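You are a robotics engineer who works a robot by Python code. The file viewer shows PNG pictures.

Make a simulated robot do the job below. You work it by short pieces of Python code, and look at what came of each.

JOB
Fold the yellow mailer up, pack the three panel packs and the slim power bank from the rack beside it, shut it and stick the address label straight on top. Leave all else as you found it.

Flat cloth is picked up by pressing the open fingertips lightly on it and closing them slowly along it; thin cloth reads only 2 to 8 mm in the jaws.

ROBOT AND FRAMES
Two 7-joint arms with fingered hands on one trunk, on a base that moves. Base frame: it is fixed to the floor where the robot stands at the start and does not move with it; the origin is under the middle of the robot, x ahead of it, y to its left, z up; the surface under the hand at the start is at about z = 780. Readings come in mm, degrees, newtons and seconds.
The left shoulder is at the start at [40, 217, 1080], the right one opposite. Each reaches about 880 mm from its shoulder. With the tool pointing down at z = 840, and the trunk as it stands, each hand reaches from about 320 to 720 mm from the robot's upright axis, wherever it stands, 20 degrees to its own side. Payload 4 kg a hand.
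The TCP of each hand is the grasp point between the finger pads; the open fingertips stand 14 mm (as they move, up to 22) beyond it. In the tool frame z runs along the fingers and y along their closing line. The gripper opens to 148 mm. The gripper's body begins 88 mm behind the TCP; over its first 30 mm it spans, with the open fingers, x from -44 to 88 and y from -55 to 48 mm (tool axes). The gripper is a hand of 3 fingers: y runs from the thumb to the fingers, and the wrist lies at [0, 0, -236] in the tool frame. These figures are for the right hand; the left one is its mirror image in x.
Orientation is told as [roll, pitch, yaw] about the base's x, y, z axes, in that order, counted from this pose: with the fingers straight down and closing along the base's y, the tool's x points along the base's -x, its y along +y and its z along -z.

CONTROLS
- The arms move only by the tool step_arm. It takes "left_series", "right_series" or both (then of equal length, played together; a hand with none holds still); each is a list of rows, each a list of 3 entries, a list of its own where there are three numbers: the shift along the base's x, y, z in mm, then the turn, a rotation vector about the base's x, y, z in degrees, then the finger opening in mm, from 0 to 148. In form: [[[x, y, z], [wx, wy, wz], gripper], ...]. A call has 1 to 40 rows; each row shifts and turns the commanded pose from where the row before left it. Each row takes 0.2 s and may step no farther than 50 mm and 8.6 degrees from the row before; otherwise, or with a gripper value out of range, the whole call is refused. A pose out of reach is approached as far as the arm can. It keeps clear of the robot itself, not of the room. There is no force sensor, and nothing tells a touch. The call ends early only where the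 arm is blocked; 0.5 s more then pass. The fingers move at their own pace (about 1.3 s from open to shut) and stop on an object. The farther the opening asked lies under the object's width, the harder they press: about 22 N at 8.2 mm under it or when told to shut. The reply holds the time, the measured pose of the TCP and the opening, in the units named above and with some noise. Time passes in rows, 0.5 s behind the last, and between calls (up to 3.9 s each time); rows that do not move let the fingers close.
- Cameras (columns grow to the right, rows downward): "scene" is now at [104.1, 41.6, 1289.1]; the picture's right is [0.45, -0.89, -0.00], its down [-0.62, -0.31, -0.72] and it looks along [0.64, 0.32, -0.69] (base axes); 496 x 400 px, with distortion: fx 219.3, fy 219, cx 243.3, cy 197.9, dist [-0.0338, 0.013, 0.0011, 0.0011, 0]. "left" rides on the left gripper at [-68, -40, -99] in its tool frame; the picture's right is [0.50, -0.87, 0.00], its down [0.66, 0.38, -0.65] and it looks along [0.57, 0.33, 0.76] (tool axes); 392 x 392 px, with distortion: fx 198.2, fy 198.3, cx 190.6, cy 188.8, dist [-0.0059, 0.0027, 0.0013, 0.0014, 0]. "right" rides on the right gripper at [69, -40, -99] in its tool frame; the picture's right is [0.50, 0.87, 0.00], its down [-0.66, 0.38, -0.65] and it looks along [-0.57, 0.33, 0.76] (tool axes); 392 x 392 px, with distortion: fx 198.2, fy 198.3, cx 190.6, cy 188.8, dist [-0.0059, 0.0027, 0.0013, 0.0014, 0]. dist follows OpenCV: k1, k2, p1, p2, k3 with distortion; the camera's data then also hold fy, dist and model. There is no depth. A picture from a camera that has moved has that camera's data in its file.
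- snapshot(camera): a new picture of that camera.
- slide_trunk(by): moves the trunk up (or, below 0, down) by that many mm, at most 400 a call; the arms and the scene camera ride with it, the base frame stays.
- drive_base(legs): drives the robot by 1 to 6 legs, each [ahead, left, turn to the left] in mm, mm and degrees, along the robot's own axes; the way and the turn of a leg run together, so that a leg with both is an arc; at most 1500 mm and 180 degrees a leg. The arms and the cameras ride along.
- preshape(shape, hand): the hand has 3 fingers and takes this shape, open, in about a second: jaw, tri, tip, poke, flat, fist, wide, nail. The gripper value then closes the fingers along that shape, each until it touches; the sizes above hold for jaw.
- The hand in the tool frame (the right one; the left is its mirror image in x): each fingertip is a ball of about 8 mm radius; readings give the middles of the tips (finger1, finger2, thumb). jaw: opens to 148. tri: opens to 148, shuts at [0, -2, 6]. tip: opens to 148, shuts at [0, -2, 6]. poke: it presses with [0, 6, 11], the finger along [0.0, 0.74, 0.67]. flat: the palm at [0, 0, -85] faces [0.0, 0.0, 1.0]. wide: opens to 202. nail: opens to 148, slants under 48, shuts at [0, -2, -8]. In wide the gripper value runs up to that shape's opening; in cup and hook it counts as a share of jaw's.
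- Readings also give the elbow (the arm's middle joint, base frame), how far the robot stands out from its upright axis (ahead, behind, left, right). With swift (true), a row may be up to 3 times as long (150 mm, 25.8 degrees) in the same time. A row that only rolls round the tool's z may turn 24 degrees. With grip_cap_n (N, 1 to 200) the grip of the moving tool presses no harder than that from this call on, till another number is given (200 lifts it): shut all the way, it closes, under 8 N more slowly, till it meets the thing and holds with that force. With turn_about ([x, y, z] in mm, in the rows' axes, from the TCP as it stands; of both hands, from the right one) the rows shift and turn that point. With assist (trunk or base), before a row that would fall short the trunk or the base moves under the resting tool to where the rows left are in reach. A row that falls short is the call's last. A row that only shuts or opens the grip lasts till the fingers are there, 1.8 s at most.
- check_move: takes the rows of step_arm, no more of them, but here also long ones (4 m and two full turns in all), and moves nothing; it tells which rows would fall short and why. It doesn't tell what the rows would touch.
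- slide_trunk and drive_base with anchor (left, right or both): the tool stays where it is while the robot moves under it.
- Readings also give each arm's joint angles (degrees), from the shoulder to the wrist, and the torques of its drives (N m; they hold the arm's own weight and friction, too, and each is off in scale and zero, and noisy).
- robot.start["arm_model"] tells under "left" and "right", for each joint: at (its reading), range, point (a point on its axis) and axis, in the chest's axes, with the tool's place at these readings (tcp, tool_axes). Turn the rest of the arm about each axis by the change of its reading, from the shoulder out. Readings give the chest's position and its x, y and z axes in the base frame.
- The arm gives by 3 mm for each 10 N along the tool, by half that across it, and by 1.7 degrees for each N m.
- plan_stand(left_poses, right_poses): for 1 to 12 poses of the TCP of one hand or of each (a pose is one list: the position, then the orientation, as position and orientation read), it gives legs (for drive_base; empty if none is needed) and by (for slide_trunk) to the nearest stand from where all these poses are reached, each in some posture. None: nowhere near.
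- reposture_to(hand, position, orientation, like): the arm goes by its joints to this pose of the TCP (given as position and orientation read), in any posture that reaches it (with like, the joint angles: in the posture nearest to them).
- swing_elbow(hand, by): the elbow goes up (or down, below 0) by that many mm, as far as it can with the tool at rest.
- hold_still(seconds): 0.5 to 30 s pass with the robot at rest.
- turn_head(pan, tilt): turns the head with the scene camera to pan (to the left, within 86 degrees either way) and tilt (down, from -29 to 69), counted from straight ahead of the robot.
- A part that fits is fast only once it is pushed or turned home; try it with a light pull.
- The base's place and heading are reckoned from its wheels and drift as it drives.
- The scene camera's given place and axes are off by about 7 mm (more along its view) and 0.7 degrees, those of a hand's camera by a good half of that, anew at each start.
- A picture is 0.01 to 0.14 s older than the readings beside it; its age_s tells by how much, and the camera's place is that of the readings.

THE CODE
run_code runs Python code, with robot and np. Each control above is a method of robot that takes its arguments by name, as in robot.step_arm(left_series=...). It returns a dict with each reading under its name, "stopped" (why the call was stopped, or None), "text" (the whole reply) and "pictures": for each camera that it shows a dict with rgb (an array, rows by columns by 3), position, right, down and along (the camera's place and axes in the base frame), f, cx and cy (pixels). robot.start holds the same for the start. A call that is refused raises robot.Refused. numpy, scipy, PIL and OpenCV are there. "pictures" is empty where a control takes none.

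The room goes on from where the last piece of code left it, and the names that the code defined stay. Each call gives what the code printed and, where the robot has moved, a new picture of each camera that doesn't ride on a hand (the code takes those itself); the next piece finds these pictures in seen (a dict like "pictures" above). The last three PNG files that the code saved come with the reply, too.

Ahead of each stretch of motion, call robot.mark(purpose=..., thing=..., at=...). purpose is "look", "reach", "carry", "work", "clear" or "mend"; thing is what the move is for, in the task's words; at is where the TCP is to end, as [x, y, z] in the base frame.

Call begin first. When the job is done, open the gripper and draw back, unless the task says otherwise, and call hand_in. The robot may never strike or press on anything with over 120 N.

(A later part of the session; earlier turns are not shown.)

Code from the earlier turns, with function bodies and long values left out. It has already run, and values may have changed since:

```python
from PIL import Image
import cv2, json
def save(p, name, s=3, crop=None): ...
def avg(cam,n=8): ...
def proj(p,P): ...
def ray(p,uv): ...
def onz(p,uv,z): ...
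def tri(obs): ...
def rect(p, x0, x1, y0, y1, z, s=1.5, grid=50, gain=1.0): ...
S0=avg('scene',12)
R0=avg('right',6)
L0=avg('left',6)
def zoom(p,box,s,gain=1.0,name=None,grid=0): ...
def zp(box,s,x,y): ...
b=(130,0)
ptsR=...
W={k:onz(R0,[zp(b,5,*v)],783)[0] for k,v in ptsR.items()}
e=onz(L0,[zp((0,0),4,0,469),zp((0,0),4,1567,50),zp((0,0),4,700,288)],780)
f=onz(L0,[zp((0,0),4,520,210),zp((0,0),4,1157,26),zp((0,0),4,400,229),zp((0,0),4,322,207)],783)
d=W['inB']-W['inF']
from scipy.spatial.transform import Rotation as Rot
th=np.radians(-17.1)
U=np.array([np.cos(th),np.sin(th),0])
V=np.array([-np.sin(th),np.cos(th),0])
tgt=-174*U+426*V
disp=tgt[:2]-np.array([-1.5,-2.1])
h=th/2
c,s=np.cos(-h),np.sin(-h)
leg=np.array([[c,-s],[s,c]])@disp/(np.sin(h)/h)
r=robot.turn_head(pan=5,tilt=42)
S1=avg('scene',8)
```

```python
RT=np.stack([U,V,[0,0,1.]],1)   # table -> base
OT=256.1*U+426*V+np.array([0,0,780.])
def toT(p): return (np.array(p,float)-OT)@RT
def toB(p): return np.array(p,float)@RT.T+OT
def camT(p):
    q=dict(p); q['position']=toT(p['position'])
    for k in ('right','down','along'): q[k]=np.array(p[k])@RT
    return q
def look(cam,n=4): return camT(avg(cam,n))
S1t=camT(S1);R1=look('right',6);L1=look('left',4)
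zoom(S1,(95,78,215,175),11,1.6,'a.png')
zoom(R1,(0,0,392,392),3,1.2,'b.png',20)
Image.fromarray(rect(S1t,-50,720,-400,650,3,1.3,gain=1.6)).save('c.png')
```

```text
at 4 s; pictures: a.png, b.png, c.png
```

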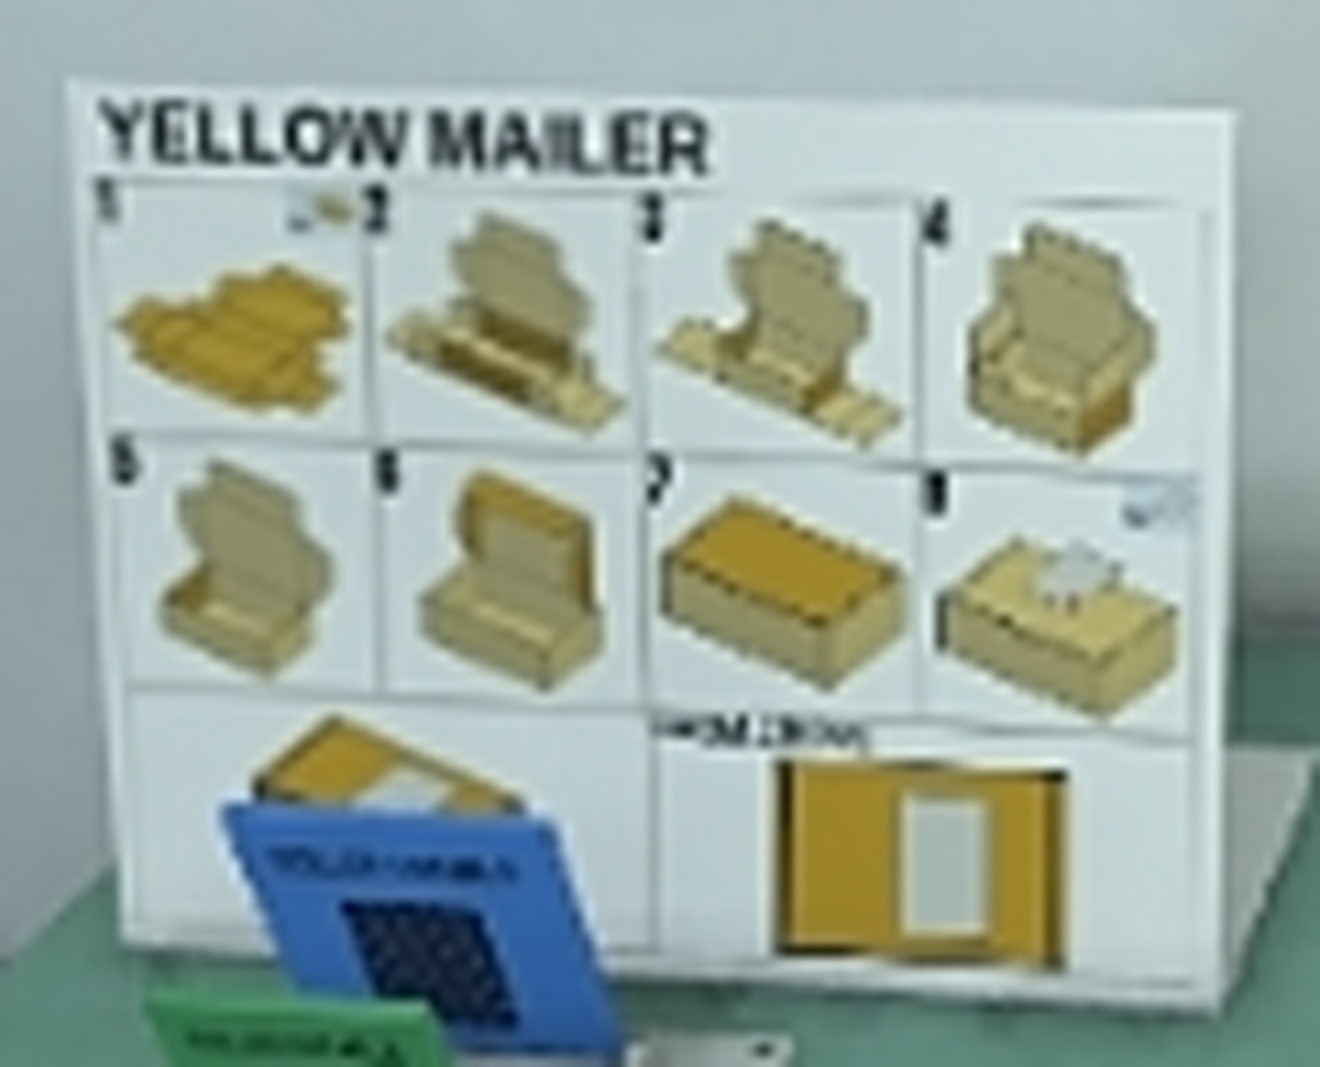

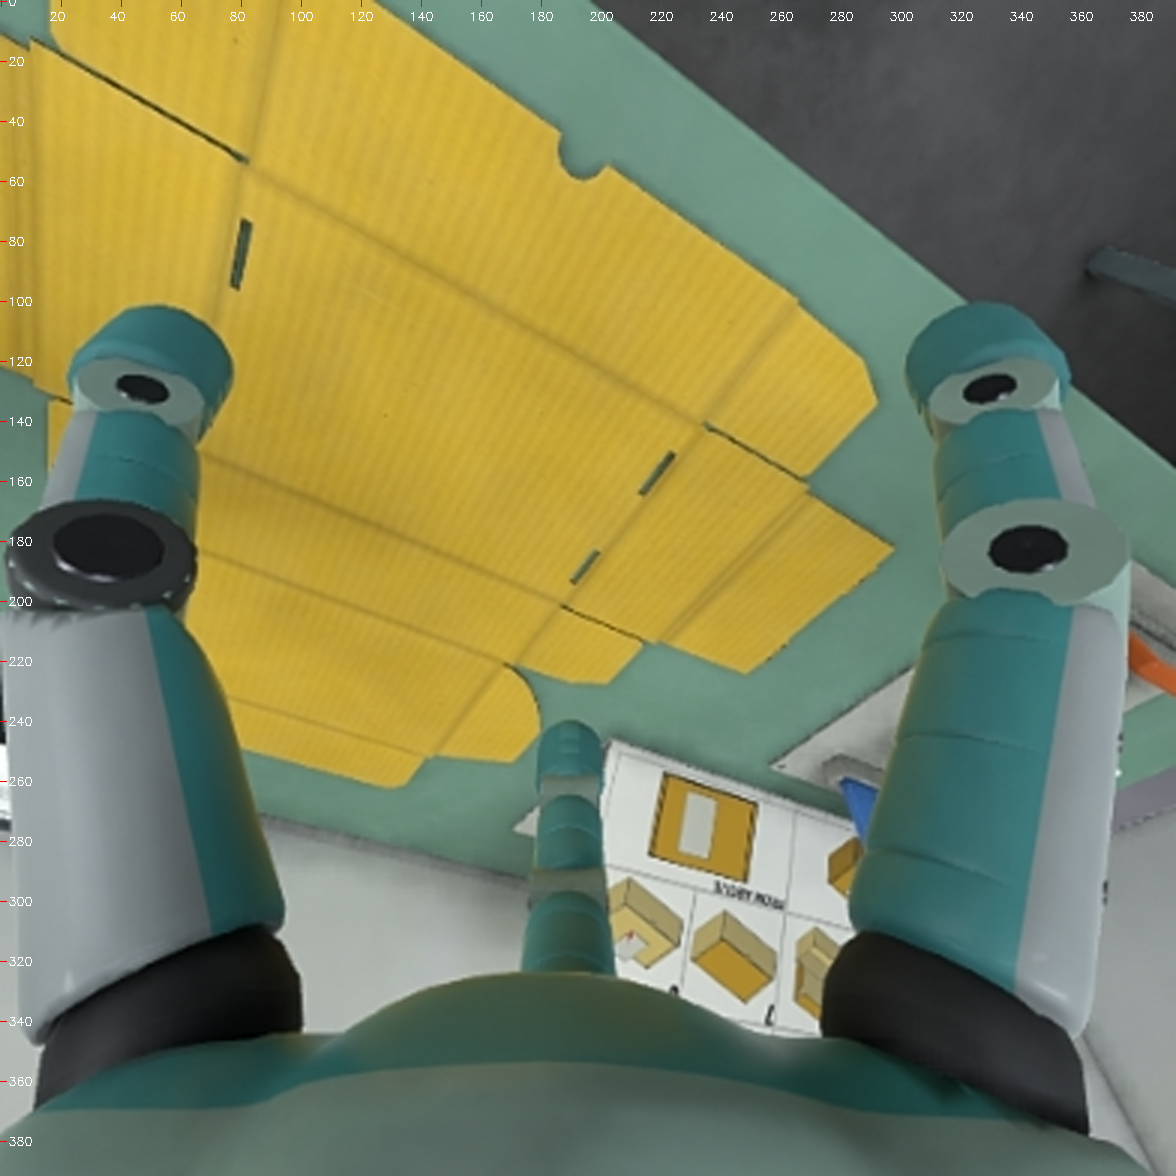

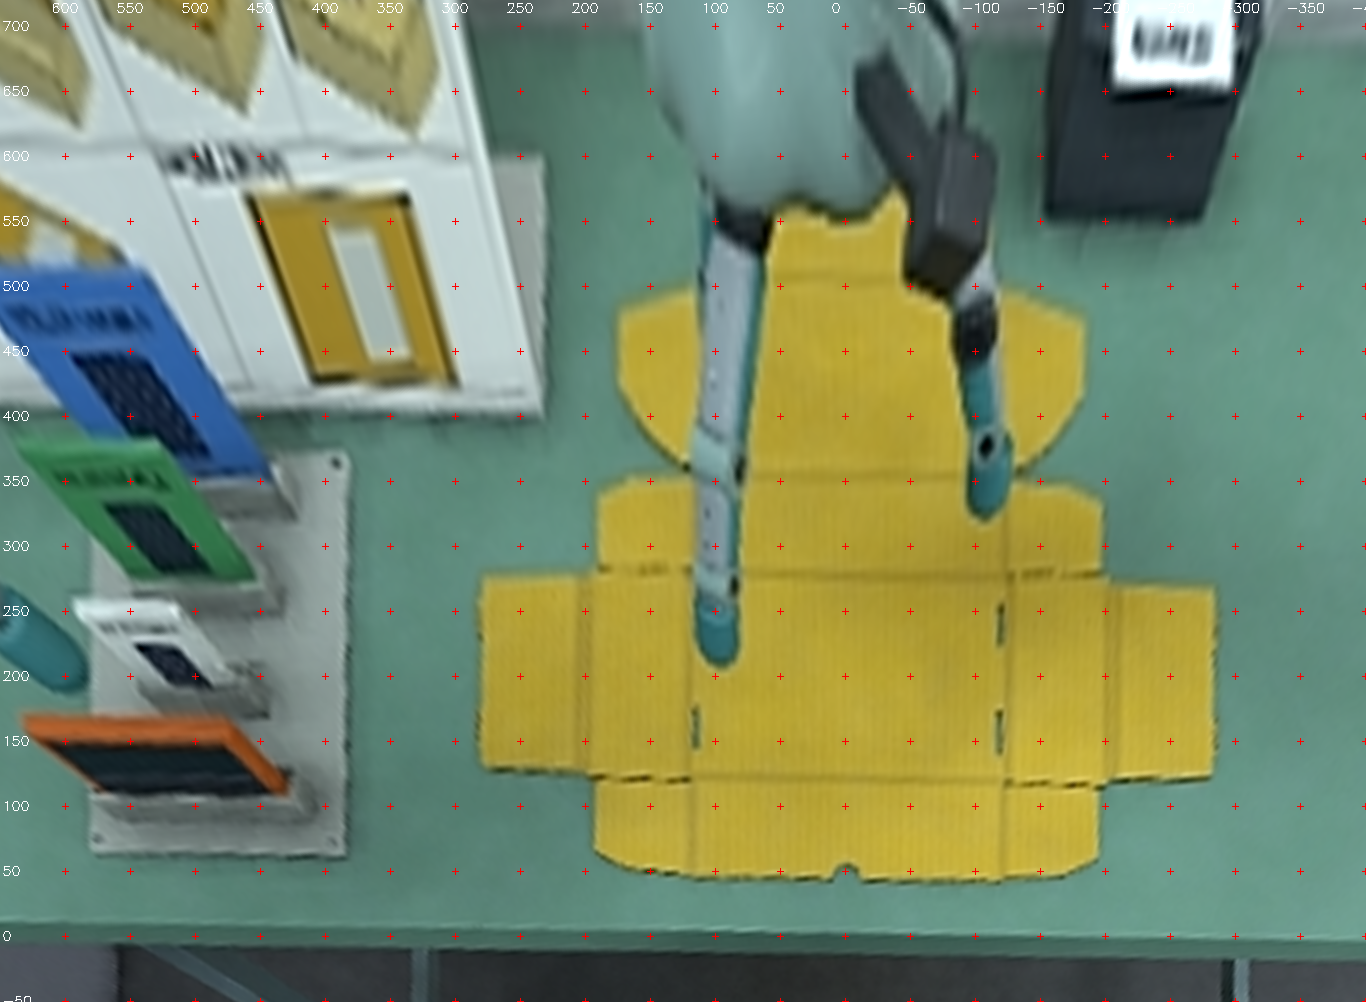

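```python
Image.fromarray(rect(R1,-20,600,-220,320,3,2.2,grid=20,gain=1.2)).save('a.png')
print(R1['position'],L1['position'])
zoom(L1,(0,0,392,392),2.5,1.0,'b.png',20)
zoom(S1,(215,110,310,215),11,1.7,'c.png',10);
```

```text
[ 23.77161311 -16.18999503 294.2       ] [ -0.93685441 336.53774932 367.4       ]
at 4 s; pictures: a.png, b.png, c.png
```

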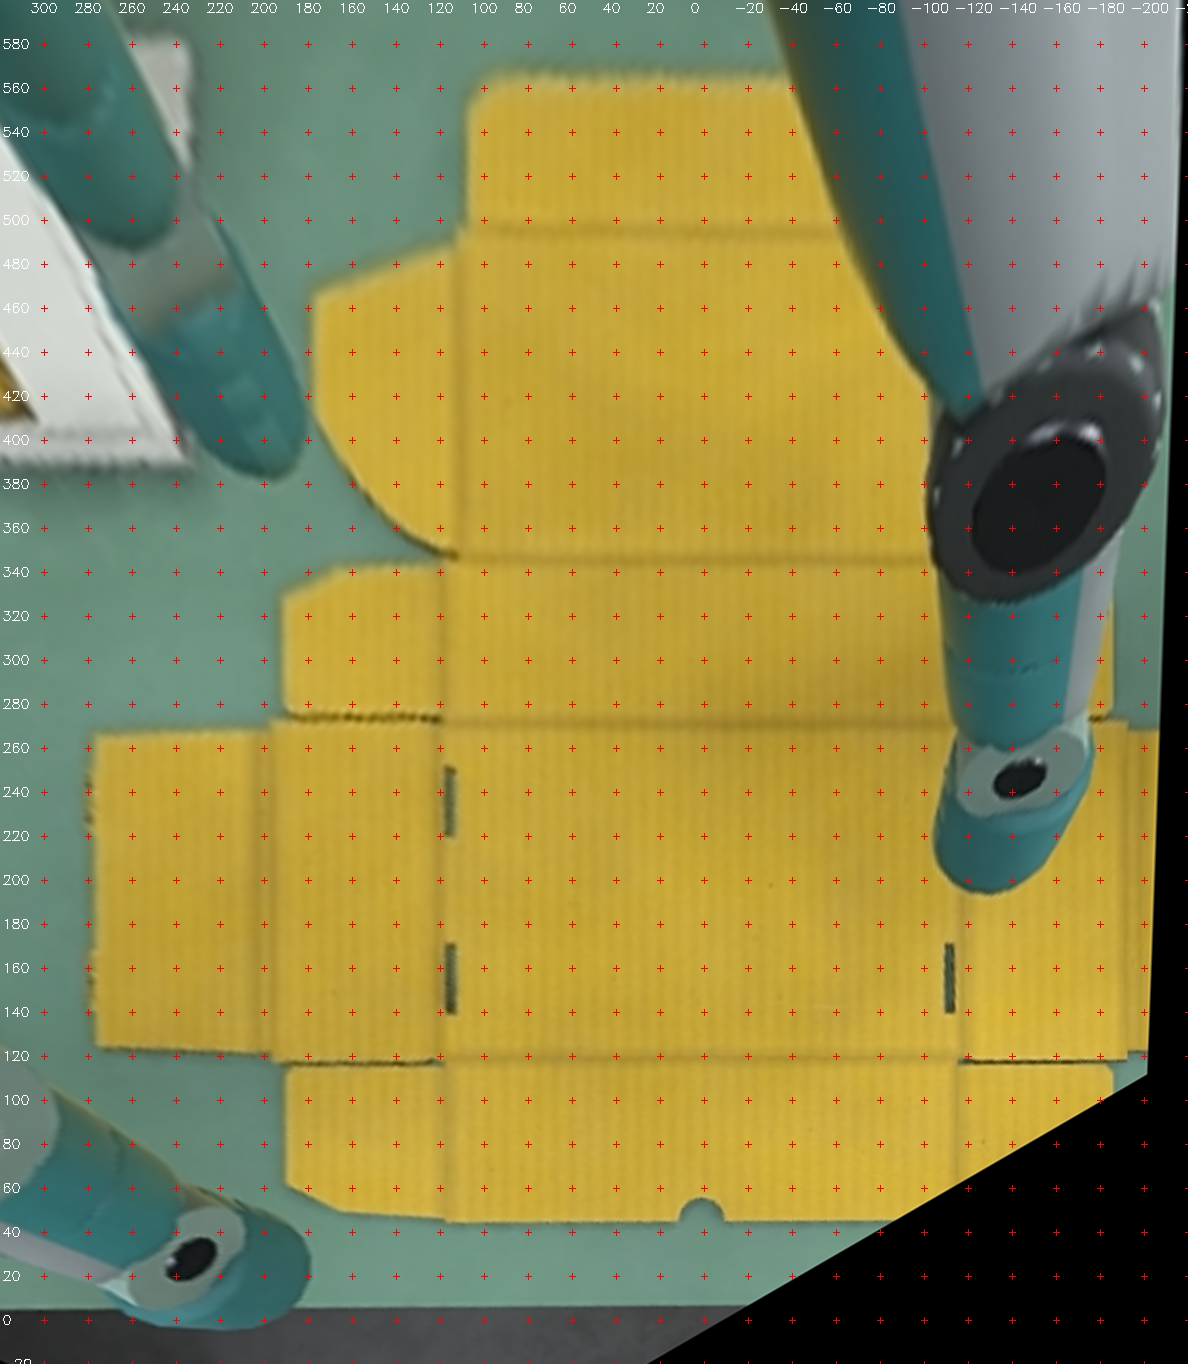

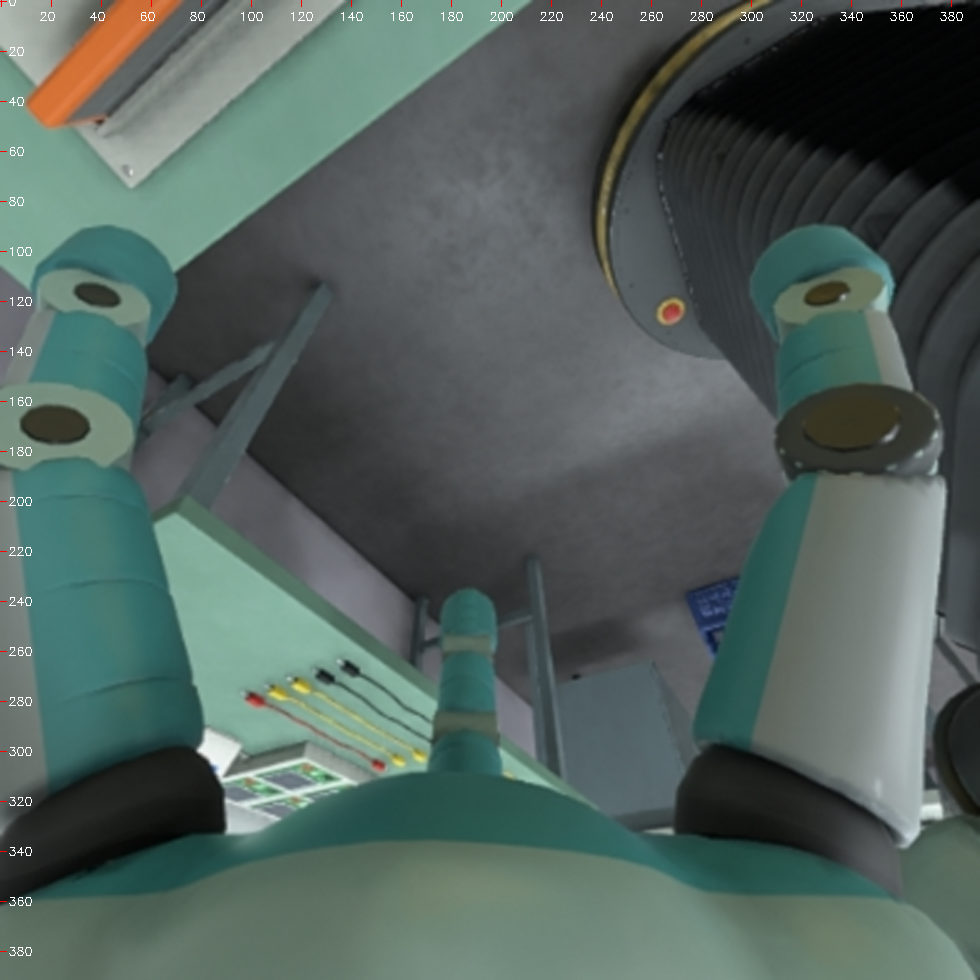

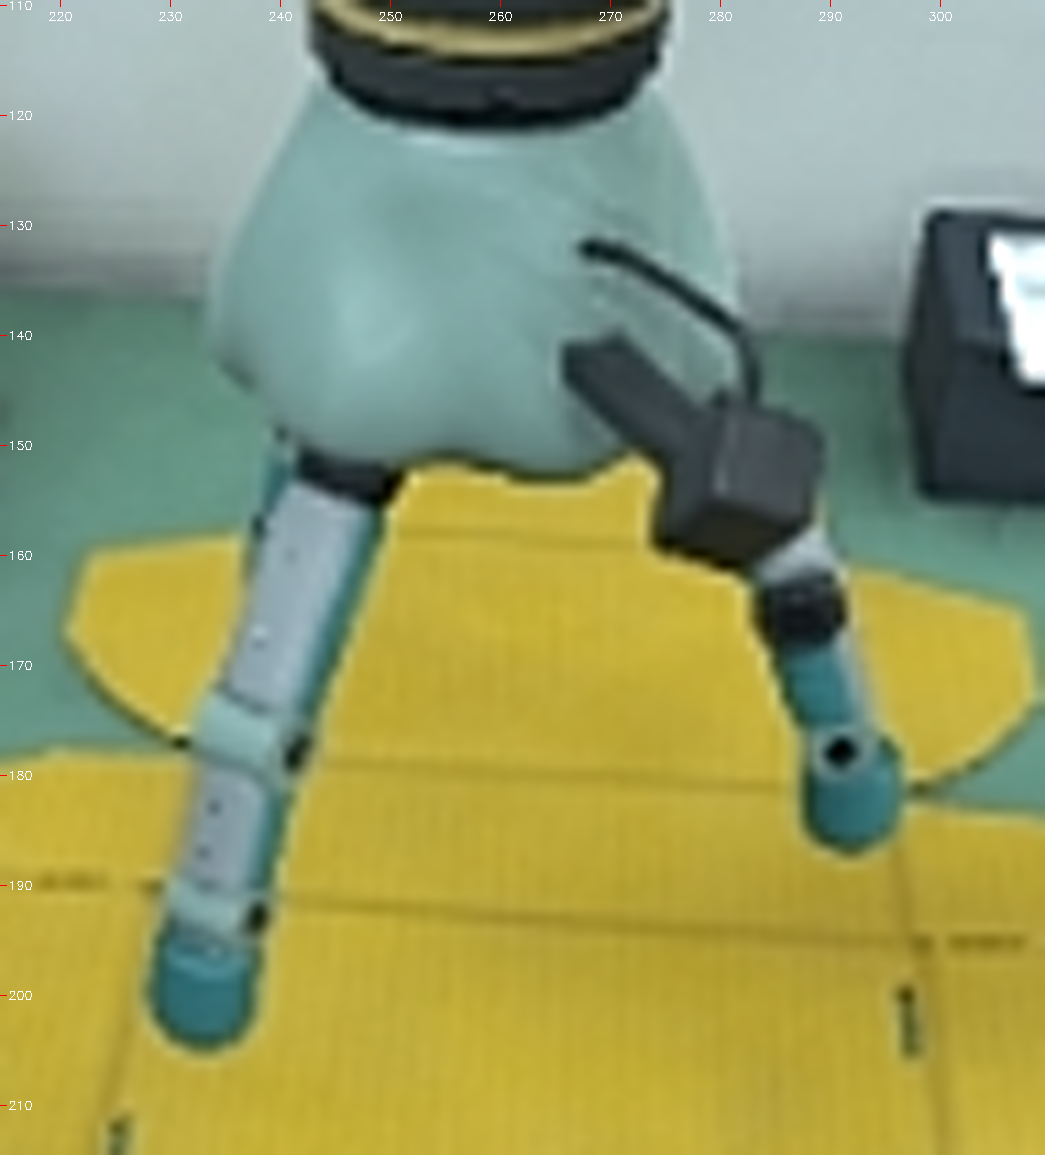

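```python
from scipy.spatial.transform import Slerp
from scipy.interpolate import PchipInterpolator
R00=np.diag([-1.,1,-1])
def rx(a): return Rot.from_euler('x',a,degrees=True).as_matrix()
def ry(a): return Rot.from_euler('y',a,degrees=True).as_matrix()
def rz(a): return Rot.from_euler('z',a,degrees=True).as_matrix()
def oriT(o): return RT.T@Rot.from_euler('xyz',o,degrees=True).as_matrix()@R00
def oriB(R): return Rot.from_matrix(RT@R@R00.T).as_euler('xyz',degrees=True)
def state(n=5):
    rs=[robot.snapshot(camera='left') for i in range(n)]
    out={}
    for h in ('left','right'):
        out[h]=dict(p=toT(np.mean([r[h+'_position'] for r in rs],0)),R=Rot.from_matrix([oriT(r[h+'_orientation']) for r in rs]).mean().as_matrix(),
          g=np.mean([r[h+'_finger_gap'] for r in rs]),tips=np.mean([r[h+'_fingertips'] for r in rs],0),q=np.mean([r[h+'_joint angles'] for r in rs],0),tau=np.mean([r[h+'_joint torques'] for r in rs],0),elbow=toT(rs[-1][h+'_elbow']))
    out['chest']=(np.mean([r['chest position'] for r in rs],0),np.mean([r['chest axes'] for r in rs],0))
    return out
r=robot.snapshot(camera='left'); print(r.keys())
np.set_printoptions(precision=1,suppress=True,linewidth=160)
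try:
    st=state(8)
    for h in ('left','right'): print(h,st[h])
except Exception as e: print('err',e)
```

```text
dict_keys(['stopped', 'text', 'taken', 'pictures'])
err 'left_position'
at 4 s; pictures: none, as the robot has not moved
```

```python
print(r['text'], r['taken'])
for i in range(3):
    p=robot.snapshot(camera='left')['pictures']['left']; print(p['position'].tolist(),p['along'].tolist())
r=robot.check_move(left_series=[[[0,-100,0],[0,0,0],148]]); print(r)
print([m for m in dir(robot) if not m.startswith('_')])
```

```text
taken 
[468.1, 653.8, 1147.4] [-0.4485, 0.4768, -0.7561]
[468.1, 653.8, 1147.4] [-0.4485, 0.4768, -0.7561]
[468.1, 653.8, 1147.4] [-0.4485, 0.4768, -0.7561]
{'stopped': None, 'text': 'every row is in reach\nleft fingertips at the last pose, as now bent (base frame): [[493.0, 629.0, 1044.0], [357.0, 670.0, 1044.0], [389.0, 532.0, 1044.0]]', 'every row is in reach': '', 'left fingertips at the last pose, as now bent (base frame)': [[493.0, 629.0, 1044.0], [357.0, 670.0, 1044.0], [389.0, 532.0, 1044.0]], 'pictures': {}}
['Refused', 'start']
at 4 s; pictures: scene
```

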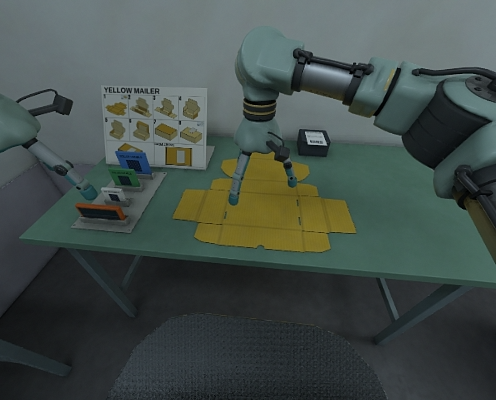

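```python
CAMO={'left':np.array([-68,-40,-99.]),'right':np.array([69,-40,-99.])}
CAMR={}
for h,p in (('left',L0),('right',R0)):
    Rt=Rot.from_euler('xyz',robot.start[h+'_orientation'],degrees=True).as_matrix()@R00
    M=Rt.T@np.stack([p['right'],p['down'],p['along']],1); u_,_,v_=np.linalg.svd(M); CAMR[h]=u_@v_
    print(h,np.round(CAMR[h].T,4).tolist())
# nominal mirror-symmetric mount
def nominal(sg):
    al=np.array([-0.5665*sg,0.3271,0.7564]);al/=np.linalg.norm(al); ri=np.array([0.5,0.866025*sg,0]); ri-=al*(ri@al); ri/=np.linalg.norm(ri)
    return np.stack([ri,np.cross(al,ri),al],1)
CAMR={'left':nominal(-1),'right':nominal(1)}
def pose(h):
    p=camT(robot.snapshot(camera=h)['pictures'][h])
    M=np.stack([p['right'],p['down'],p['along']],1)@CAMR[h].T; u_,_,v_=np.linalg.svd(M); R=u_@v_
    return p['position']-R@CAMO[h],R
def angd(A,B): return np.degrees(Rot.from_matrix(A@B.T).as_rotvec())
for h in ('left','right'):
    p,R=pose(h); print(h,p,angd(R,R00)*10)
CMD={}
def sync(h,g=None):
    p,R=pose(h); CMD[h]=(p,R,CMD[h][2] if g is None else g)
sync('left',148);sync('right',148)
def dense(h,keys,smooth=True,start=None):
    # keys: (rows, p, R, g); None keeps the value
    p,R,g=start or CMD[h]; T=[0];P=[np.array(p,float)];Rs=[R];G=[g]
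    for n,p_,R_,g_ in keys:
        T.append(T[-1]+n);P.append(P[-1] if p_ is None else np.array(p_,float));Rs.append(Rs[-1] if R_ is None else R_);G.append(G[-1] if g_ is None else g_)
    t=np.arange(1,T[-1]+1);P=np.array(P)
    pp=PchipInterpolator(T,P)(t) if smooth and len(T)>2 else np.stack([np.interp(t,T,P[:,i]) for i in range(3)],1)
    rr=Slerp(T,Rot.from_matrix(Rs))(t).as_matrix(); gg=np.interp(t,T,G)
    return [(pp[i],rr[i],float(gg[i])) for i in range(len(t))]
def torows(start,seq):
    p,R,g=start;rows=[]
    for p2,R2,g2 in seq:
        rows.append([(RT@(p2-p)).tolist(),(RT@angd(R2,R)).tolist(),float(g2)]);p,R=p2,R2
    return rows
def series(left,right):
    n=max(len(left or []),len(right or []));kw={}
    for h,seq in (('left',left),('right',right)):
        if seq:
            seq=list(seq)+[seq[-1]]*(n-len(seq)); kw[h+'_series']=torows(CMD[h],seq)
    return kw,n
def chk(left=None,right=None):
    kw,n=series(left,right)
    for k,v in kw.items(): print(k,n,'max step %.1f mm %.1f deg'%(max(np.linalg.norm(x[0]) for x in v),max(np.linalg.norm(x[1]) for x in v)))
    if n>40:
        idx=np.unique(np.round(np.linspace(0,n-1,40)).astype(int))
        f=lambda s:[ (list(s)+[s[-1]]*n)[i] for i in idx] if s else None
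        kw,_=series(f(left),f(right))
    t=robot.check_move(**kw)['text']; print('\n'.join(l for l in t.split('\n') if 'fingertips at the last' not in l))
LAST={}
def report(r):
    LAST['r']=r
    print('t',r['time_s'],'stopped:',r['stopped'])
    for h in ('left','right'):
        p,R=pose(h)
        print(h,'at',p,'err',p-CMD[h][0],'rot err',angd(R,CMD[h][1]),'gap',r[h+'_finger_gap'],'\n   tips',np.array(r[h+'_fingertips']).tolist(),'\n   q',r[h+'_joint angles'],'tau',r[h+'_joint torques'],'elbow',toT(r[h+'_elbow']))
def go(left=None,right=None,quiet=False,**opt):
    kw,n=series(left,right)
    for i in range(0,n,40):
        r=robot.step_arm(**{k:v[i:i+40] for k,v in kw.items()},**opt)
        for h,seq in (('left',left),('right',right)):
            if seq: CMD[h]=seq[min(i+40,n,len(seq))-1]
        if r['stopped'] or 'short' in r['text']:
            print('!!',r['text']);break
    LAST['r']=r
    if not quiet: report(r)
    return r
def mark(purpose,thing,p): robot.mark(purpose=purpose,thing=thing,at=[float(x) for x in toB(p)])
# holder: thumb ahead, two fingers toward the robot
RH=rz(90)@R00
Lp=dense('left',[(8,[120,130,200],rz(55)@R00,100),(5,[191,1,60],RH,74)])
RP=rx(42)@R00
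print((RP@[0,.74,.67]),RP[:,2])
Rp=dense('right',[(7,[130,-230,170],rx(25)@R00,148),(6,[200,-300,70],RP,148)])
chk(Lp,Rp)
```

```text
left [[0.4991, -0.8665, 0.0], [0.6548, 0.3771, -0.6549], [0.5675, 0.3269, 0.7557]]
right [[0.4999, 0.8661, -0.0003], [-0.6558, 0.3783, -0.6534], [-0.5657, 0.3268, 0.757]]
left [-69.2 376.1 268.4] [-1.   0.9  2. ]
right [ 92.3  23.9 194.9] [-1.   2.1  1.8]
[ 0.  1. -0.] [ 0.   0.7 -0.7]
left_series 13 max step 44.1 mm 7.0 deg
right_series 13 max step 48.4 mm 3.6 deg
left hand would fall short: row 7, 8, 9, 10, 11, 12, 13 (row 7: joint 1, 2 at its end (1 is at the shoulder); short by 34.0 mm and 6.0 degrees; the last pose is in reach with the trunk moved by 150.0 mm; with assist the robot looks for a place from which the rows are in reach)
at 4 s; pictures: scene
```

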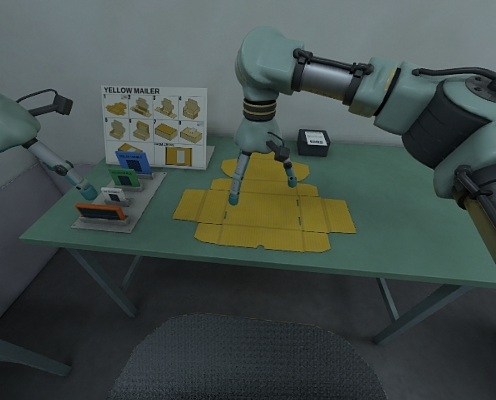

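```python
from scipy.optimize import least_squares
AM=robot.start['arm_model']
CH={'p':np.array([-33.9,462.0,1079.6]),'R':np.array([[0.9567,-0.2911,-0.004],[0.2911,0.9567,-0.0016],[0.0043,0.0004,1.0]]).T}
def setchest(r): CH['p']=np.array(r['chest position']);CH['R']=np.array(r['chest axes']).T
def fk(h,q,full=False):
    m=AM[h];R=np.eye(3);t=np.zeros(3);pts=[];axs=[]
    for i in range(7):
        a=np.array(m['axis'][i]);a=a/np.linalg.norm(a);p=np.array(m['point'][i])
        pts.append(R@p+t);axs.append(R@a)
        Ri=Rot.from_rotvec(a*np.radians(q[i]-m['at'][i])).as_matrix()
        t=R@(p-Ri@p)+t;R=R@Ri
    M=RT.T@CH['R'];o=toT(CH['p'])
    P=M@(R@np.array(m['tcp'])+t)+o;Rt=M@R@np.array(m['tool_axes']).T
    if full: return P,Rt,np.array(pts)@M.T+o,np.array(axs)@M.T
    return P,Rt
for h,q in (('left',[-7.9,132.2,15.9,113.9,-77.3,93.1,-89.2]),('right',[105.1,7.0,-89.1,75.7,144.0,-118.6,19.7])):
    P,R,pts,axs=fk(h,q,True);print(h,P,angd(R,R00));print(pts)
def ik(h,p,R,q0,w=0.02,qref=None):
    rg=np.array(AM[h]['range']);qref=np.array(q0 if qref is None else qref,float)
    def f(q):
        P,Rt=fk(h,q);return np.r_[P-p,angd(Rt,R)*4,w*(q-qref)]
    s=least_squares(f,np.clip(q0,rg[:,0]+.1,rg[:,1]-.1),bounds=(rg[:,0],rg[:,1]),max_nfev=60)
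    return s.x,float(np.linalg.norm(s.fun[:6]))
rng=np.random.default_rng(0)
def iks(h,p,R,n=25):
    rg=np.array(AM[h]['range']);out=[]
    for i in range(n):
        q,e=ik(h,np.array(p,float),R,rng.uniform(rg[:,0],rg[:,1]),0.003,rg.mean(1))
        if e<1.5 and not any(np.abs(q-o).max()<12 for o in out): out.append(q)
    for q in sorted(out,key=lambda q:-np.minimum(q-rg[:,0],rg[:,1]-q).min()):
        print(q,'margin %.0f'%np.minimum(q-rg[:,0],rg[:,1]-q).min(),'elbow',fk(h,q,True)[2][3])
    return out
o=iks('left',[191,1,60],RH)
```

```text
left [-72.8 374.3 271.6] [-0.1 -0.2  0.2]
[[-389.1  150.3  300.4]
 [-389.3  220.5  300.4]
 [-379.4  301.7  373.3]
 [-327.   485.7  545.5]
 [-236.1  462.6  546.3]
 [ -73.5  374.6  507.3]
 [ -73.3  374.5  452.3]]
right [ 88.2  22.1 198.2] [ 0.  -0.   0.2]
[[-388.2 -142.5  300.4]
 [-388.  -212.6  300.4]
 [-282.9 -225.7  328.7]
 [ -34.5 -226.2  396.3]
 [  23.2 -154.1  413.2]
 [  88.1   22.   433.9]
 [  88.2   22.   378.9]]
[  93.4   -2.5 -101.5   43.5 -110.8  102.    13.3] margin 20 elbow [-25.9 176.1 316.4]
[ 100.3   -5.4 -123.    43.5  -84.    90.1   14.8] margin 18 elbow [-30.8 162.5 349.2]
[  72.6  -11.5  -32.1   43.5   87.3 -145.2  -89.5] margin 11 elbow [-43.  133.  218.6]
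[ 69.4 -22.4   0.9  43.5 107.8 151.2 -46. ] margin 1 elbow [-62.1  82.7 209.8]
at 4 s; pictures: none, as the robot has not moved
```

```python
mark('reach','yellow mailer lid',[200,-300,70])
Rp=dense('right',[(7,[130,-220,170],rx(25)@R00,148),(6,[200,-300,70],RP,148)])
chk(None,Rp)
go(None,Rp)
r=robot.preshape(shape='poke',hand='right'); report(r)
qL,e=ik('left',np.array([170,20,130.]),RH,np.array([97,0,-112,50,-98,96,14.]));print(qL,e)
mark('reach','yellow mailer',[170,20,130])
try:
    r=robot.reposture_to(hand='left',position=toB([170,20,130]).tolist(),orientation=oriB(RH).tolist(),like=qL.tolist())
    CMD['left']=(np.array([170,20,130.]),RH,148);report(r)
except robot.Refused as e: print('refused',e)
S2=look('scene',4);L2=look('left');R2=look('right')
zoom(S2,(130,40,430,300),4,1.6,'a.png',20);zoom(L2,(0,0,392,392),2.5,1.0,'b.png',20);zoom(R2,(0,0,392,392),2.5,1.2,'c.png',20);
```

```text
right_series 13 max step 45.4 mm 3.6 deg
every row is in reach
t 7.6 stopped: None
left at [-69.9 375.4 269.2] err [-0.7 -0.7  0.7] rot err [0.  0.  0.1] gap 148.0 
   tips [[-70.8, 40.6, 6.2], [70.3, 40.4, 5.9], [0.2, -81.4, 6.2]] 
   q [-7.8, 132.1, 15.8, 114.0, -77.4, 93.2, -89.3] tau [9.36, 10.32, 5.77, -3.2, -0.11, -0.03, 0.06] elbow [-328.3  490.6  544.6]
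right at [ 200.1 -301.3   70.1] err [ 0.1 -1.3  0.1] rot err [0.1 0.1 0.1] gap 147.6 
   tips [[71.0, 41.4, 6.1], [-71.0, 40.2, 6.0], [0.2, -81.5, 5.8]] 
   q [78.4, 33.9, -60.7, 28.5, 148.1, -119.5, -54.3] tau [18.99, 1.84, 2.88, 2.08, 0.64, 0.32, -0.04] elbow [ -71.2 -391.1  253.7]
t 9.2 stopped: None
left at [-69.7 375.4 269.1] err [-0.5 -0.8  0.6] rot err [0.  0.  0.1] gap 148.0 
   tips [[-70.8, 40.6, 6.2], [70.3, 40.4, 5.9], [0.2, -81.4, 6.2]] 
   q [-7.9, 132.1, 15.8, 113.9, -77.4, 93.2, -89.3] tau [8.78, 10.9, 5.55, -3.37, -0.18, -0.01, 0.09] elbow [-328.3  490.6  544.6]
right at [ 200.2 -301.4   70.7] err [ 0.2 -1.4  0.7] rot err [-0.   0.1 -0.1] gap 0.1 
   tips [[13.5, 8.2, -29.6], [-14.9, 9.4, -31.1], [0.4, 2.7, 5.1]] 
   q [78.4, 33.9, -60.8, 28.5, 148.0, -119.4, -54.2] tau [18.17, 2.01, 3.04, 1.58, 0.64, 0.24, -0.06] elbow [ -71.2 -391.1  253.7]
[ 105.3    2.7 -110.3   55.9  -97.1  100.    18. ] 0.0025469147781763003
t 15.6 stopped: None
left at [168.5  20.  130.7] err [-1.5  0.   0.7] rot err [-0.3 -0.1  0.1] gap 148.0 
   tips [[-70.8, 40.6, 6.2], [70.3, 40.4, 5.9], [0.2, -81.4, 6.2]] 
   q [105.8, 4.0, -109.6, 58.8, -97.5, 99.4, 20.0] tau [23.56, 1.57, 6.1, -1.92, -0.17, -0.02, 0.08] elbow [-35.  217.4 391.7]
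right at [ 202.1 -303.1   70.7] err [ 2.1 -3.1  0.7] rot err [0.  0.1 0. ] gap 0.1 
   tips [[16.2, 9.1, -32.3], [-16.2, 10.5, -33.5], [0.0, -0.4, 6.7]] 
   q [78.2, 34.1, -60.4, 29.1, 147.7, -119.4, -54.0] tau [18.43, 2.92, 2.61, 1.93, 0.73, 0.31, 0.04] elbow [ -74.9 -393.1  250. ]
at 16 s; pictures: scene, a.png, b.png, c.png
```

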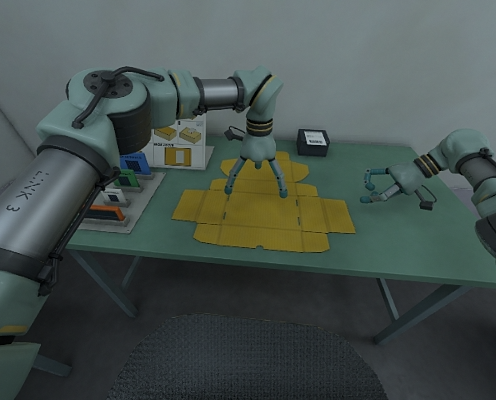

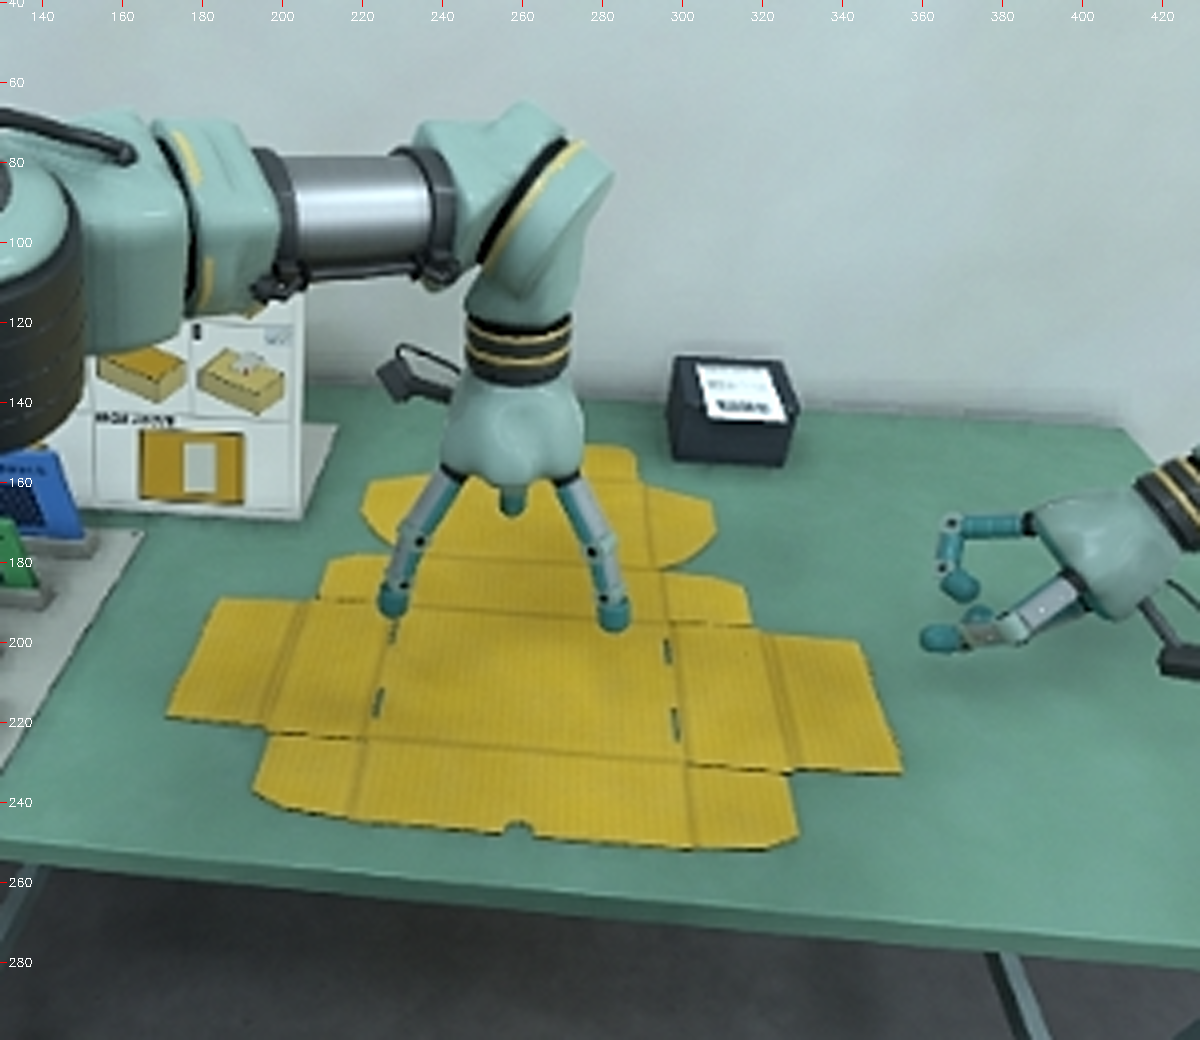

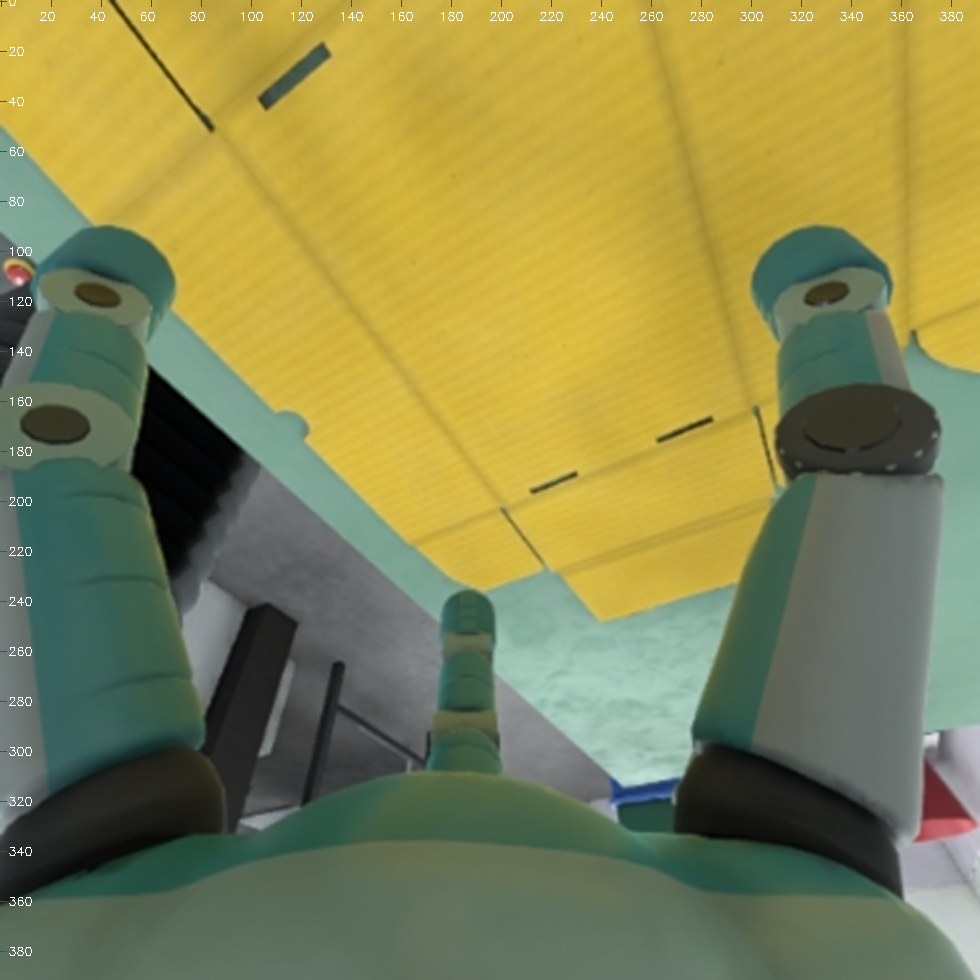

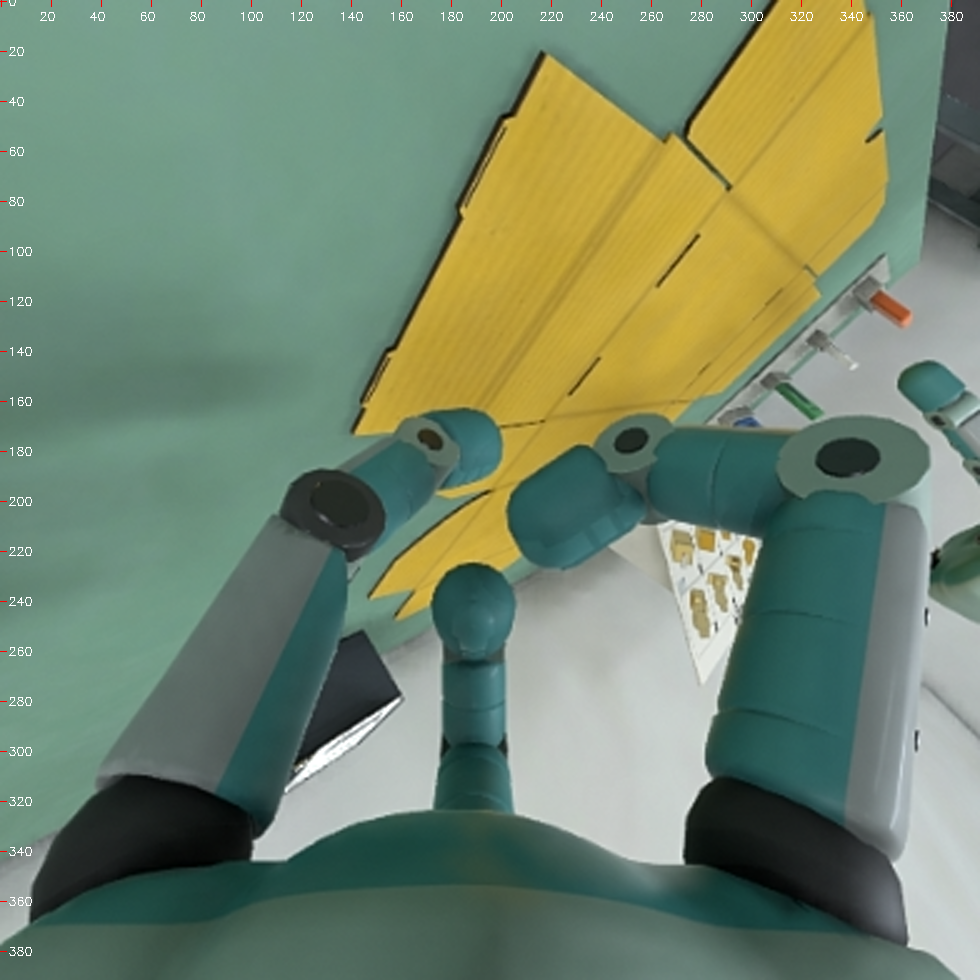

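```python
r=robot.preshape(shape='jaw',hand='right')
CMD['right']=(CMD['right'][0],CMD['right'][1],148)
mark('reach','yellow mailer',[190,1,40])
go(dense('left',[(5,[190,1,40],RH,74)]),None)
L3=look('left');S3=look('scene')
zoom(L3,(0,0,392,392),2.5,1.0,'a.png',20);zoom(S3,(160,110,370,270),6,1.6,'b.png',20)
Image.fromarray(rect(L3,20,360,-220,120,3,3,grid=20,gain=1.0)).save('c.png')
```

```text
t 18.2 stopped: None
left at [188.6   0.9  39.9] err [-1.4 -0.1 -0.1] rot err [-0.3 -0.1  0. ] gap 74.4 
   tips [[-35.7, 20.8, 5.8], [36.4, 21.5, 5.8], [0.1, -48.5, 6.0]] 
   q [95.6, -1.8, -111.1, 47.6, -99.1, 93.2, 18.5] tau [22.97, 0.37, 5.42, -1.73, -0.24, -0.12, 0.14] elbow [-28.  179.2 327.8]
right at [ 202.2 -303.1   70.8] err [ 2.2 -3.1  0.8] rot err [0.  0.1 0. ] gap 146.9 
   tips [[71.6, 39.3, 6.2], [-71.1, 41.3, 5.6], [0.3, -82.8, 6.6]] 
   q [78.2, 34.1, -60.4, 29.2, 147.7, -119.3, -53.9] tau [18.21, 2.31, 2.85, 2.39, 0.72, 0.2, -0.06] elbow [ -74.9 -393.1  250. ]
at 18 s; pictures: scene, a.png, b.png, c.png
```

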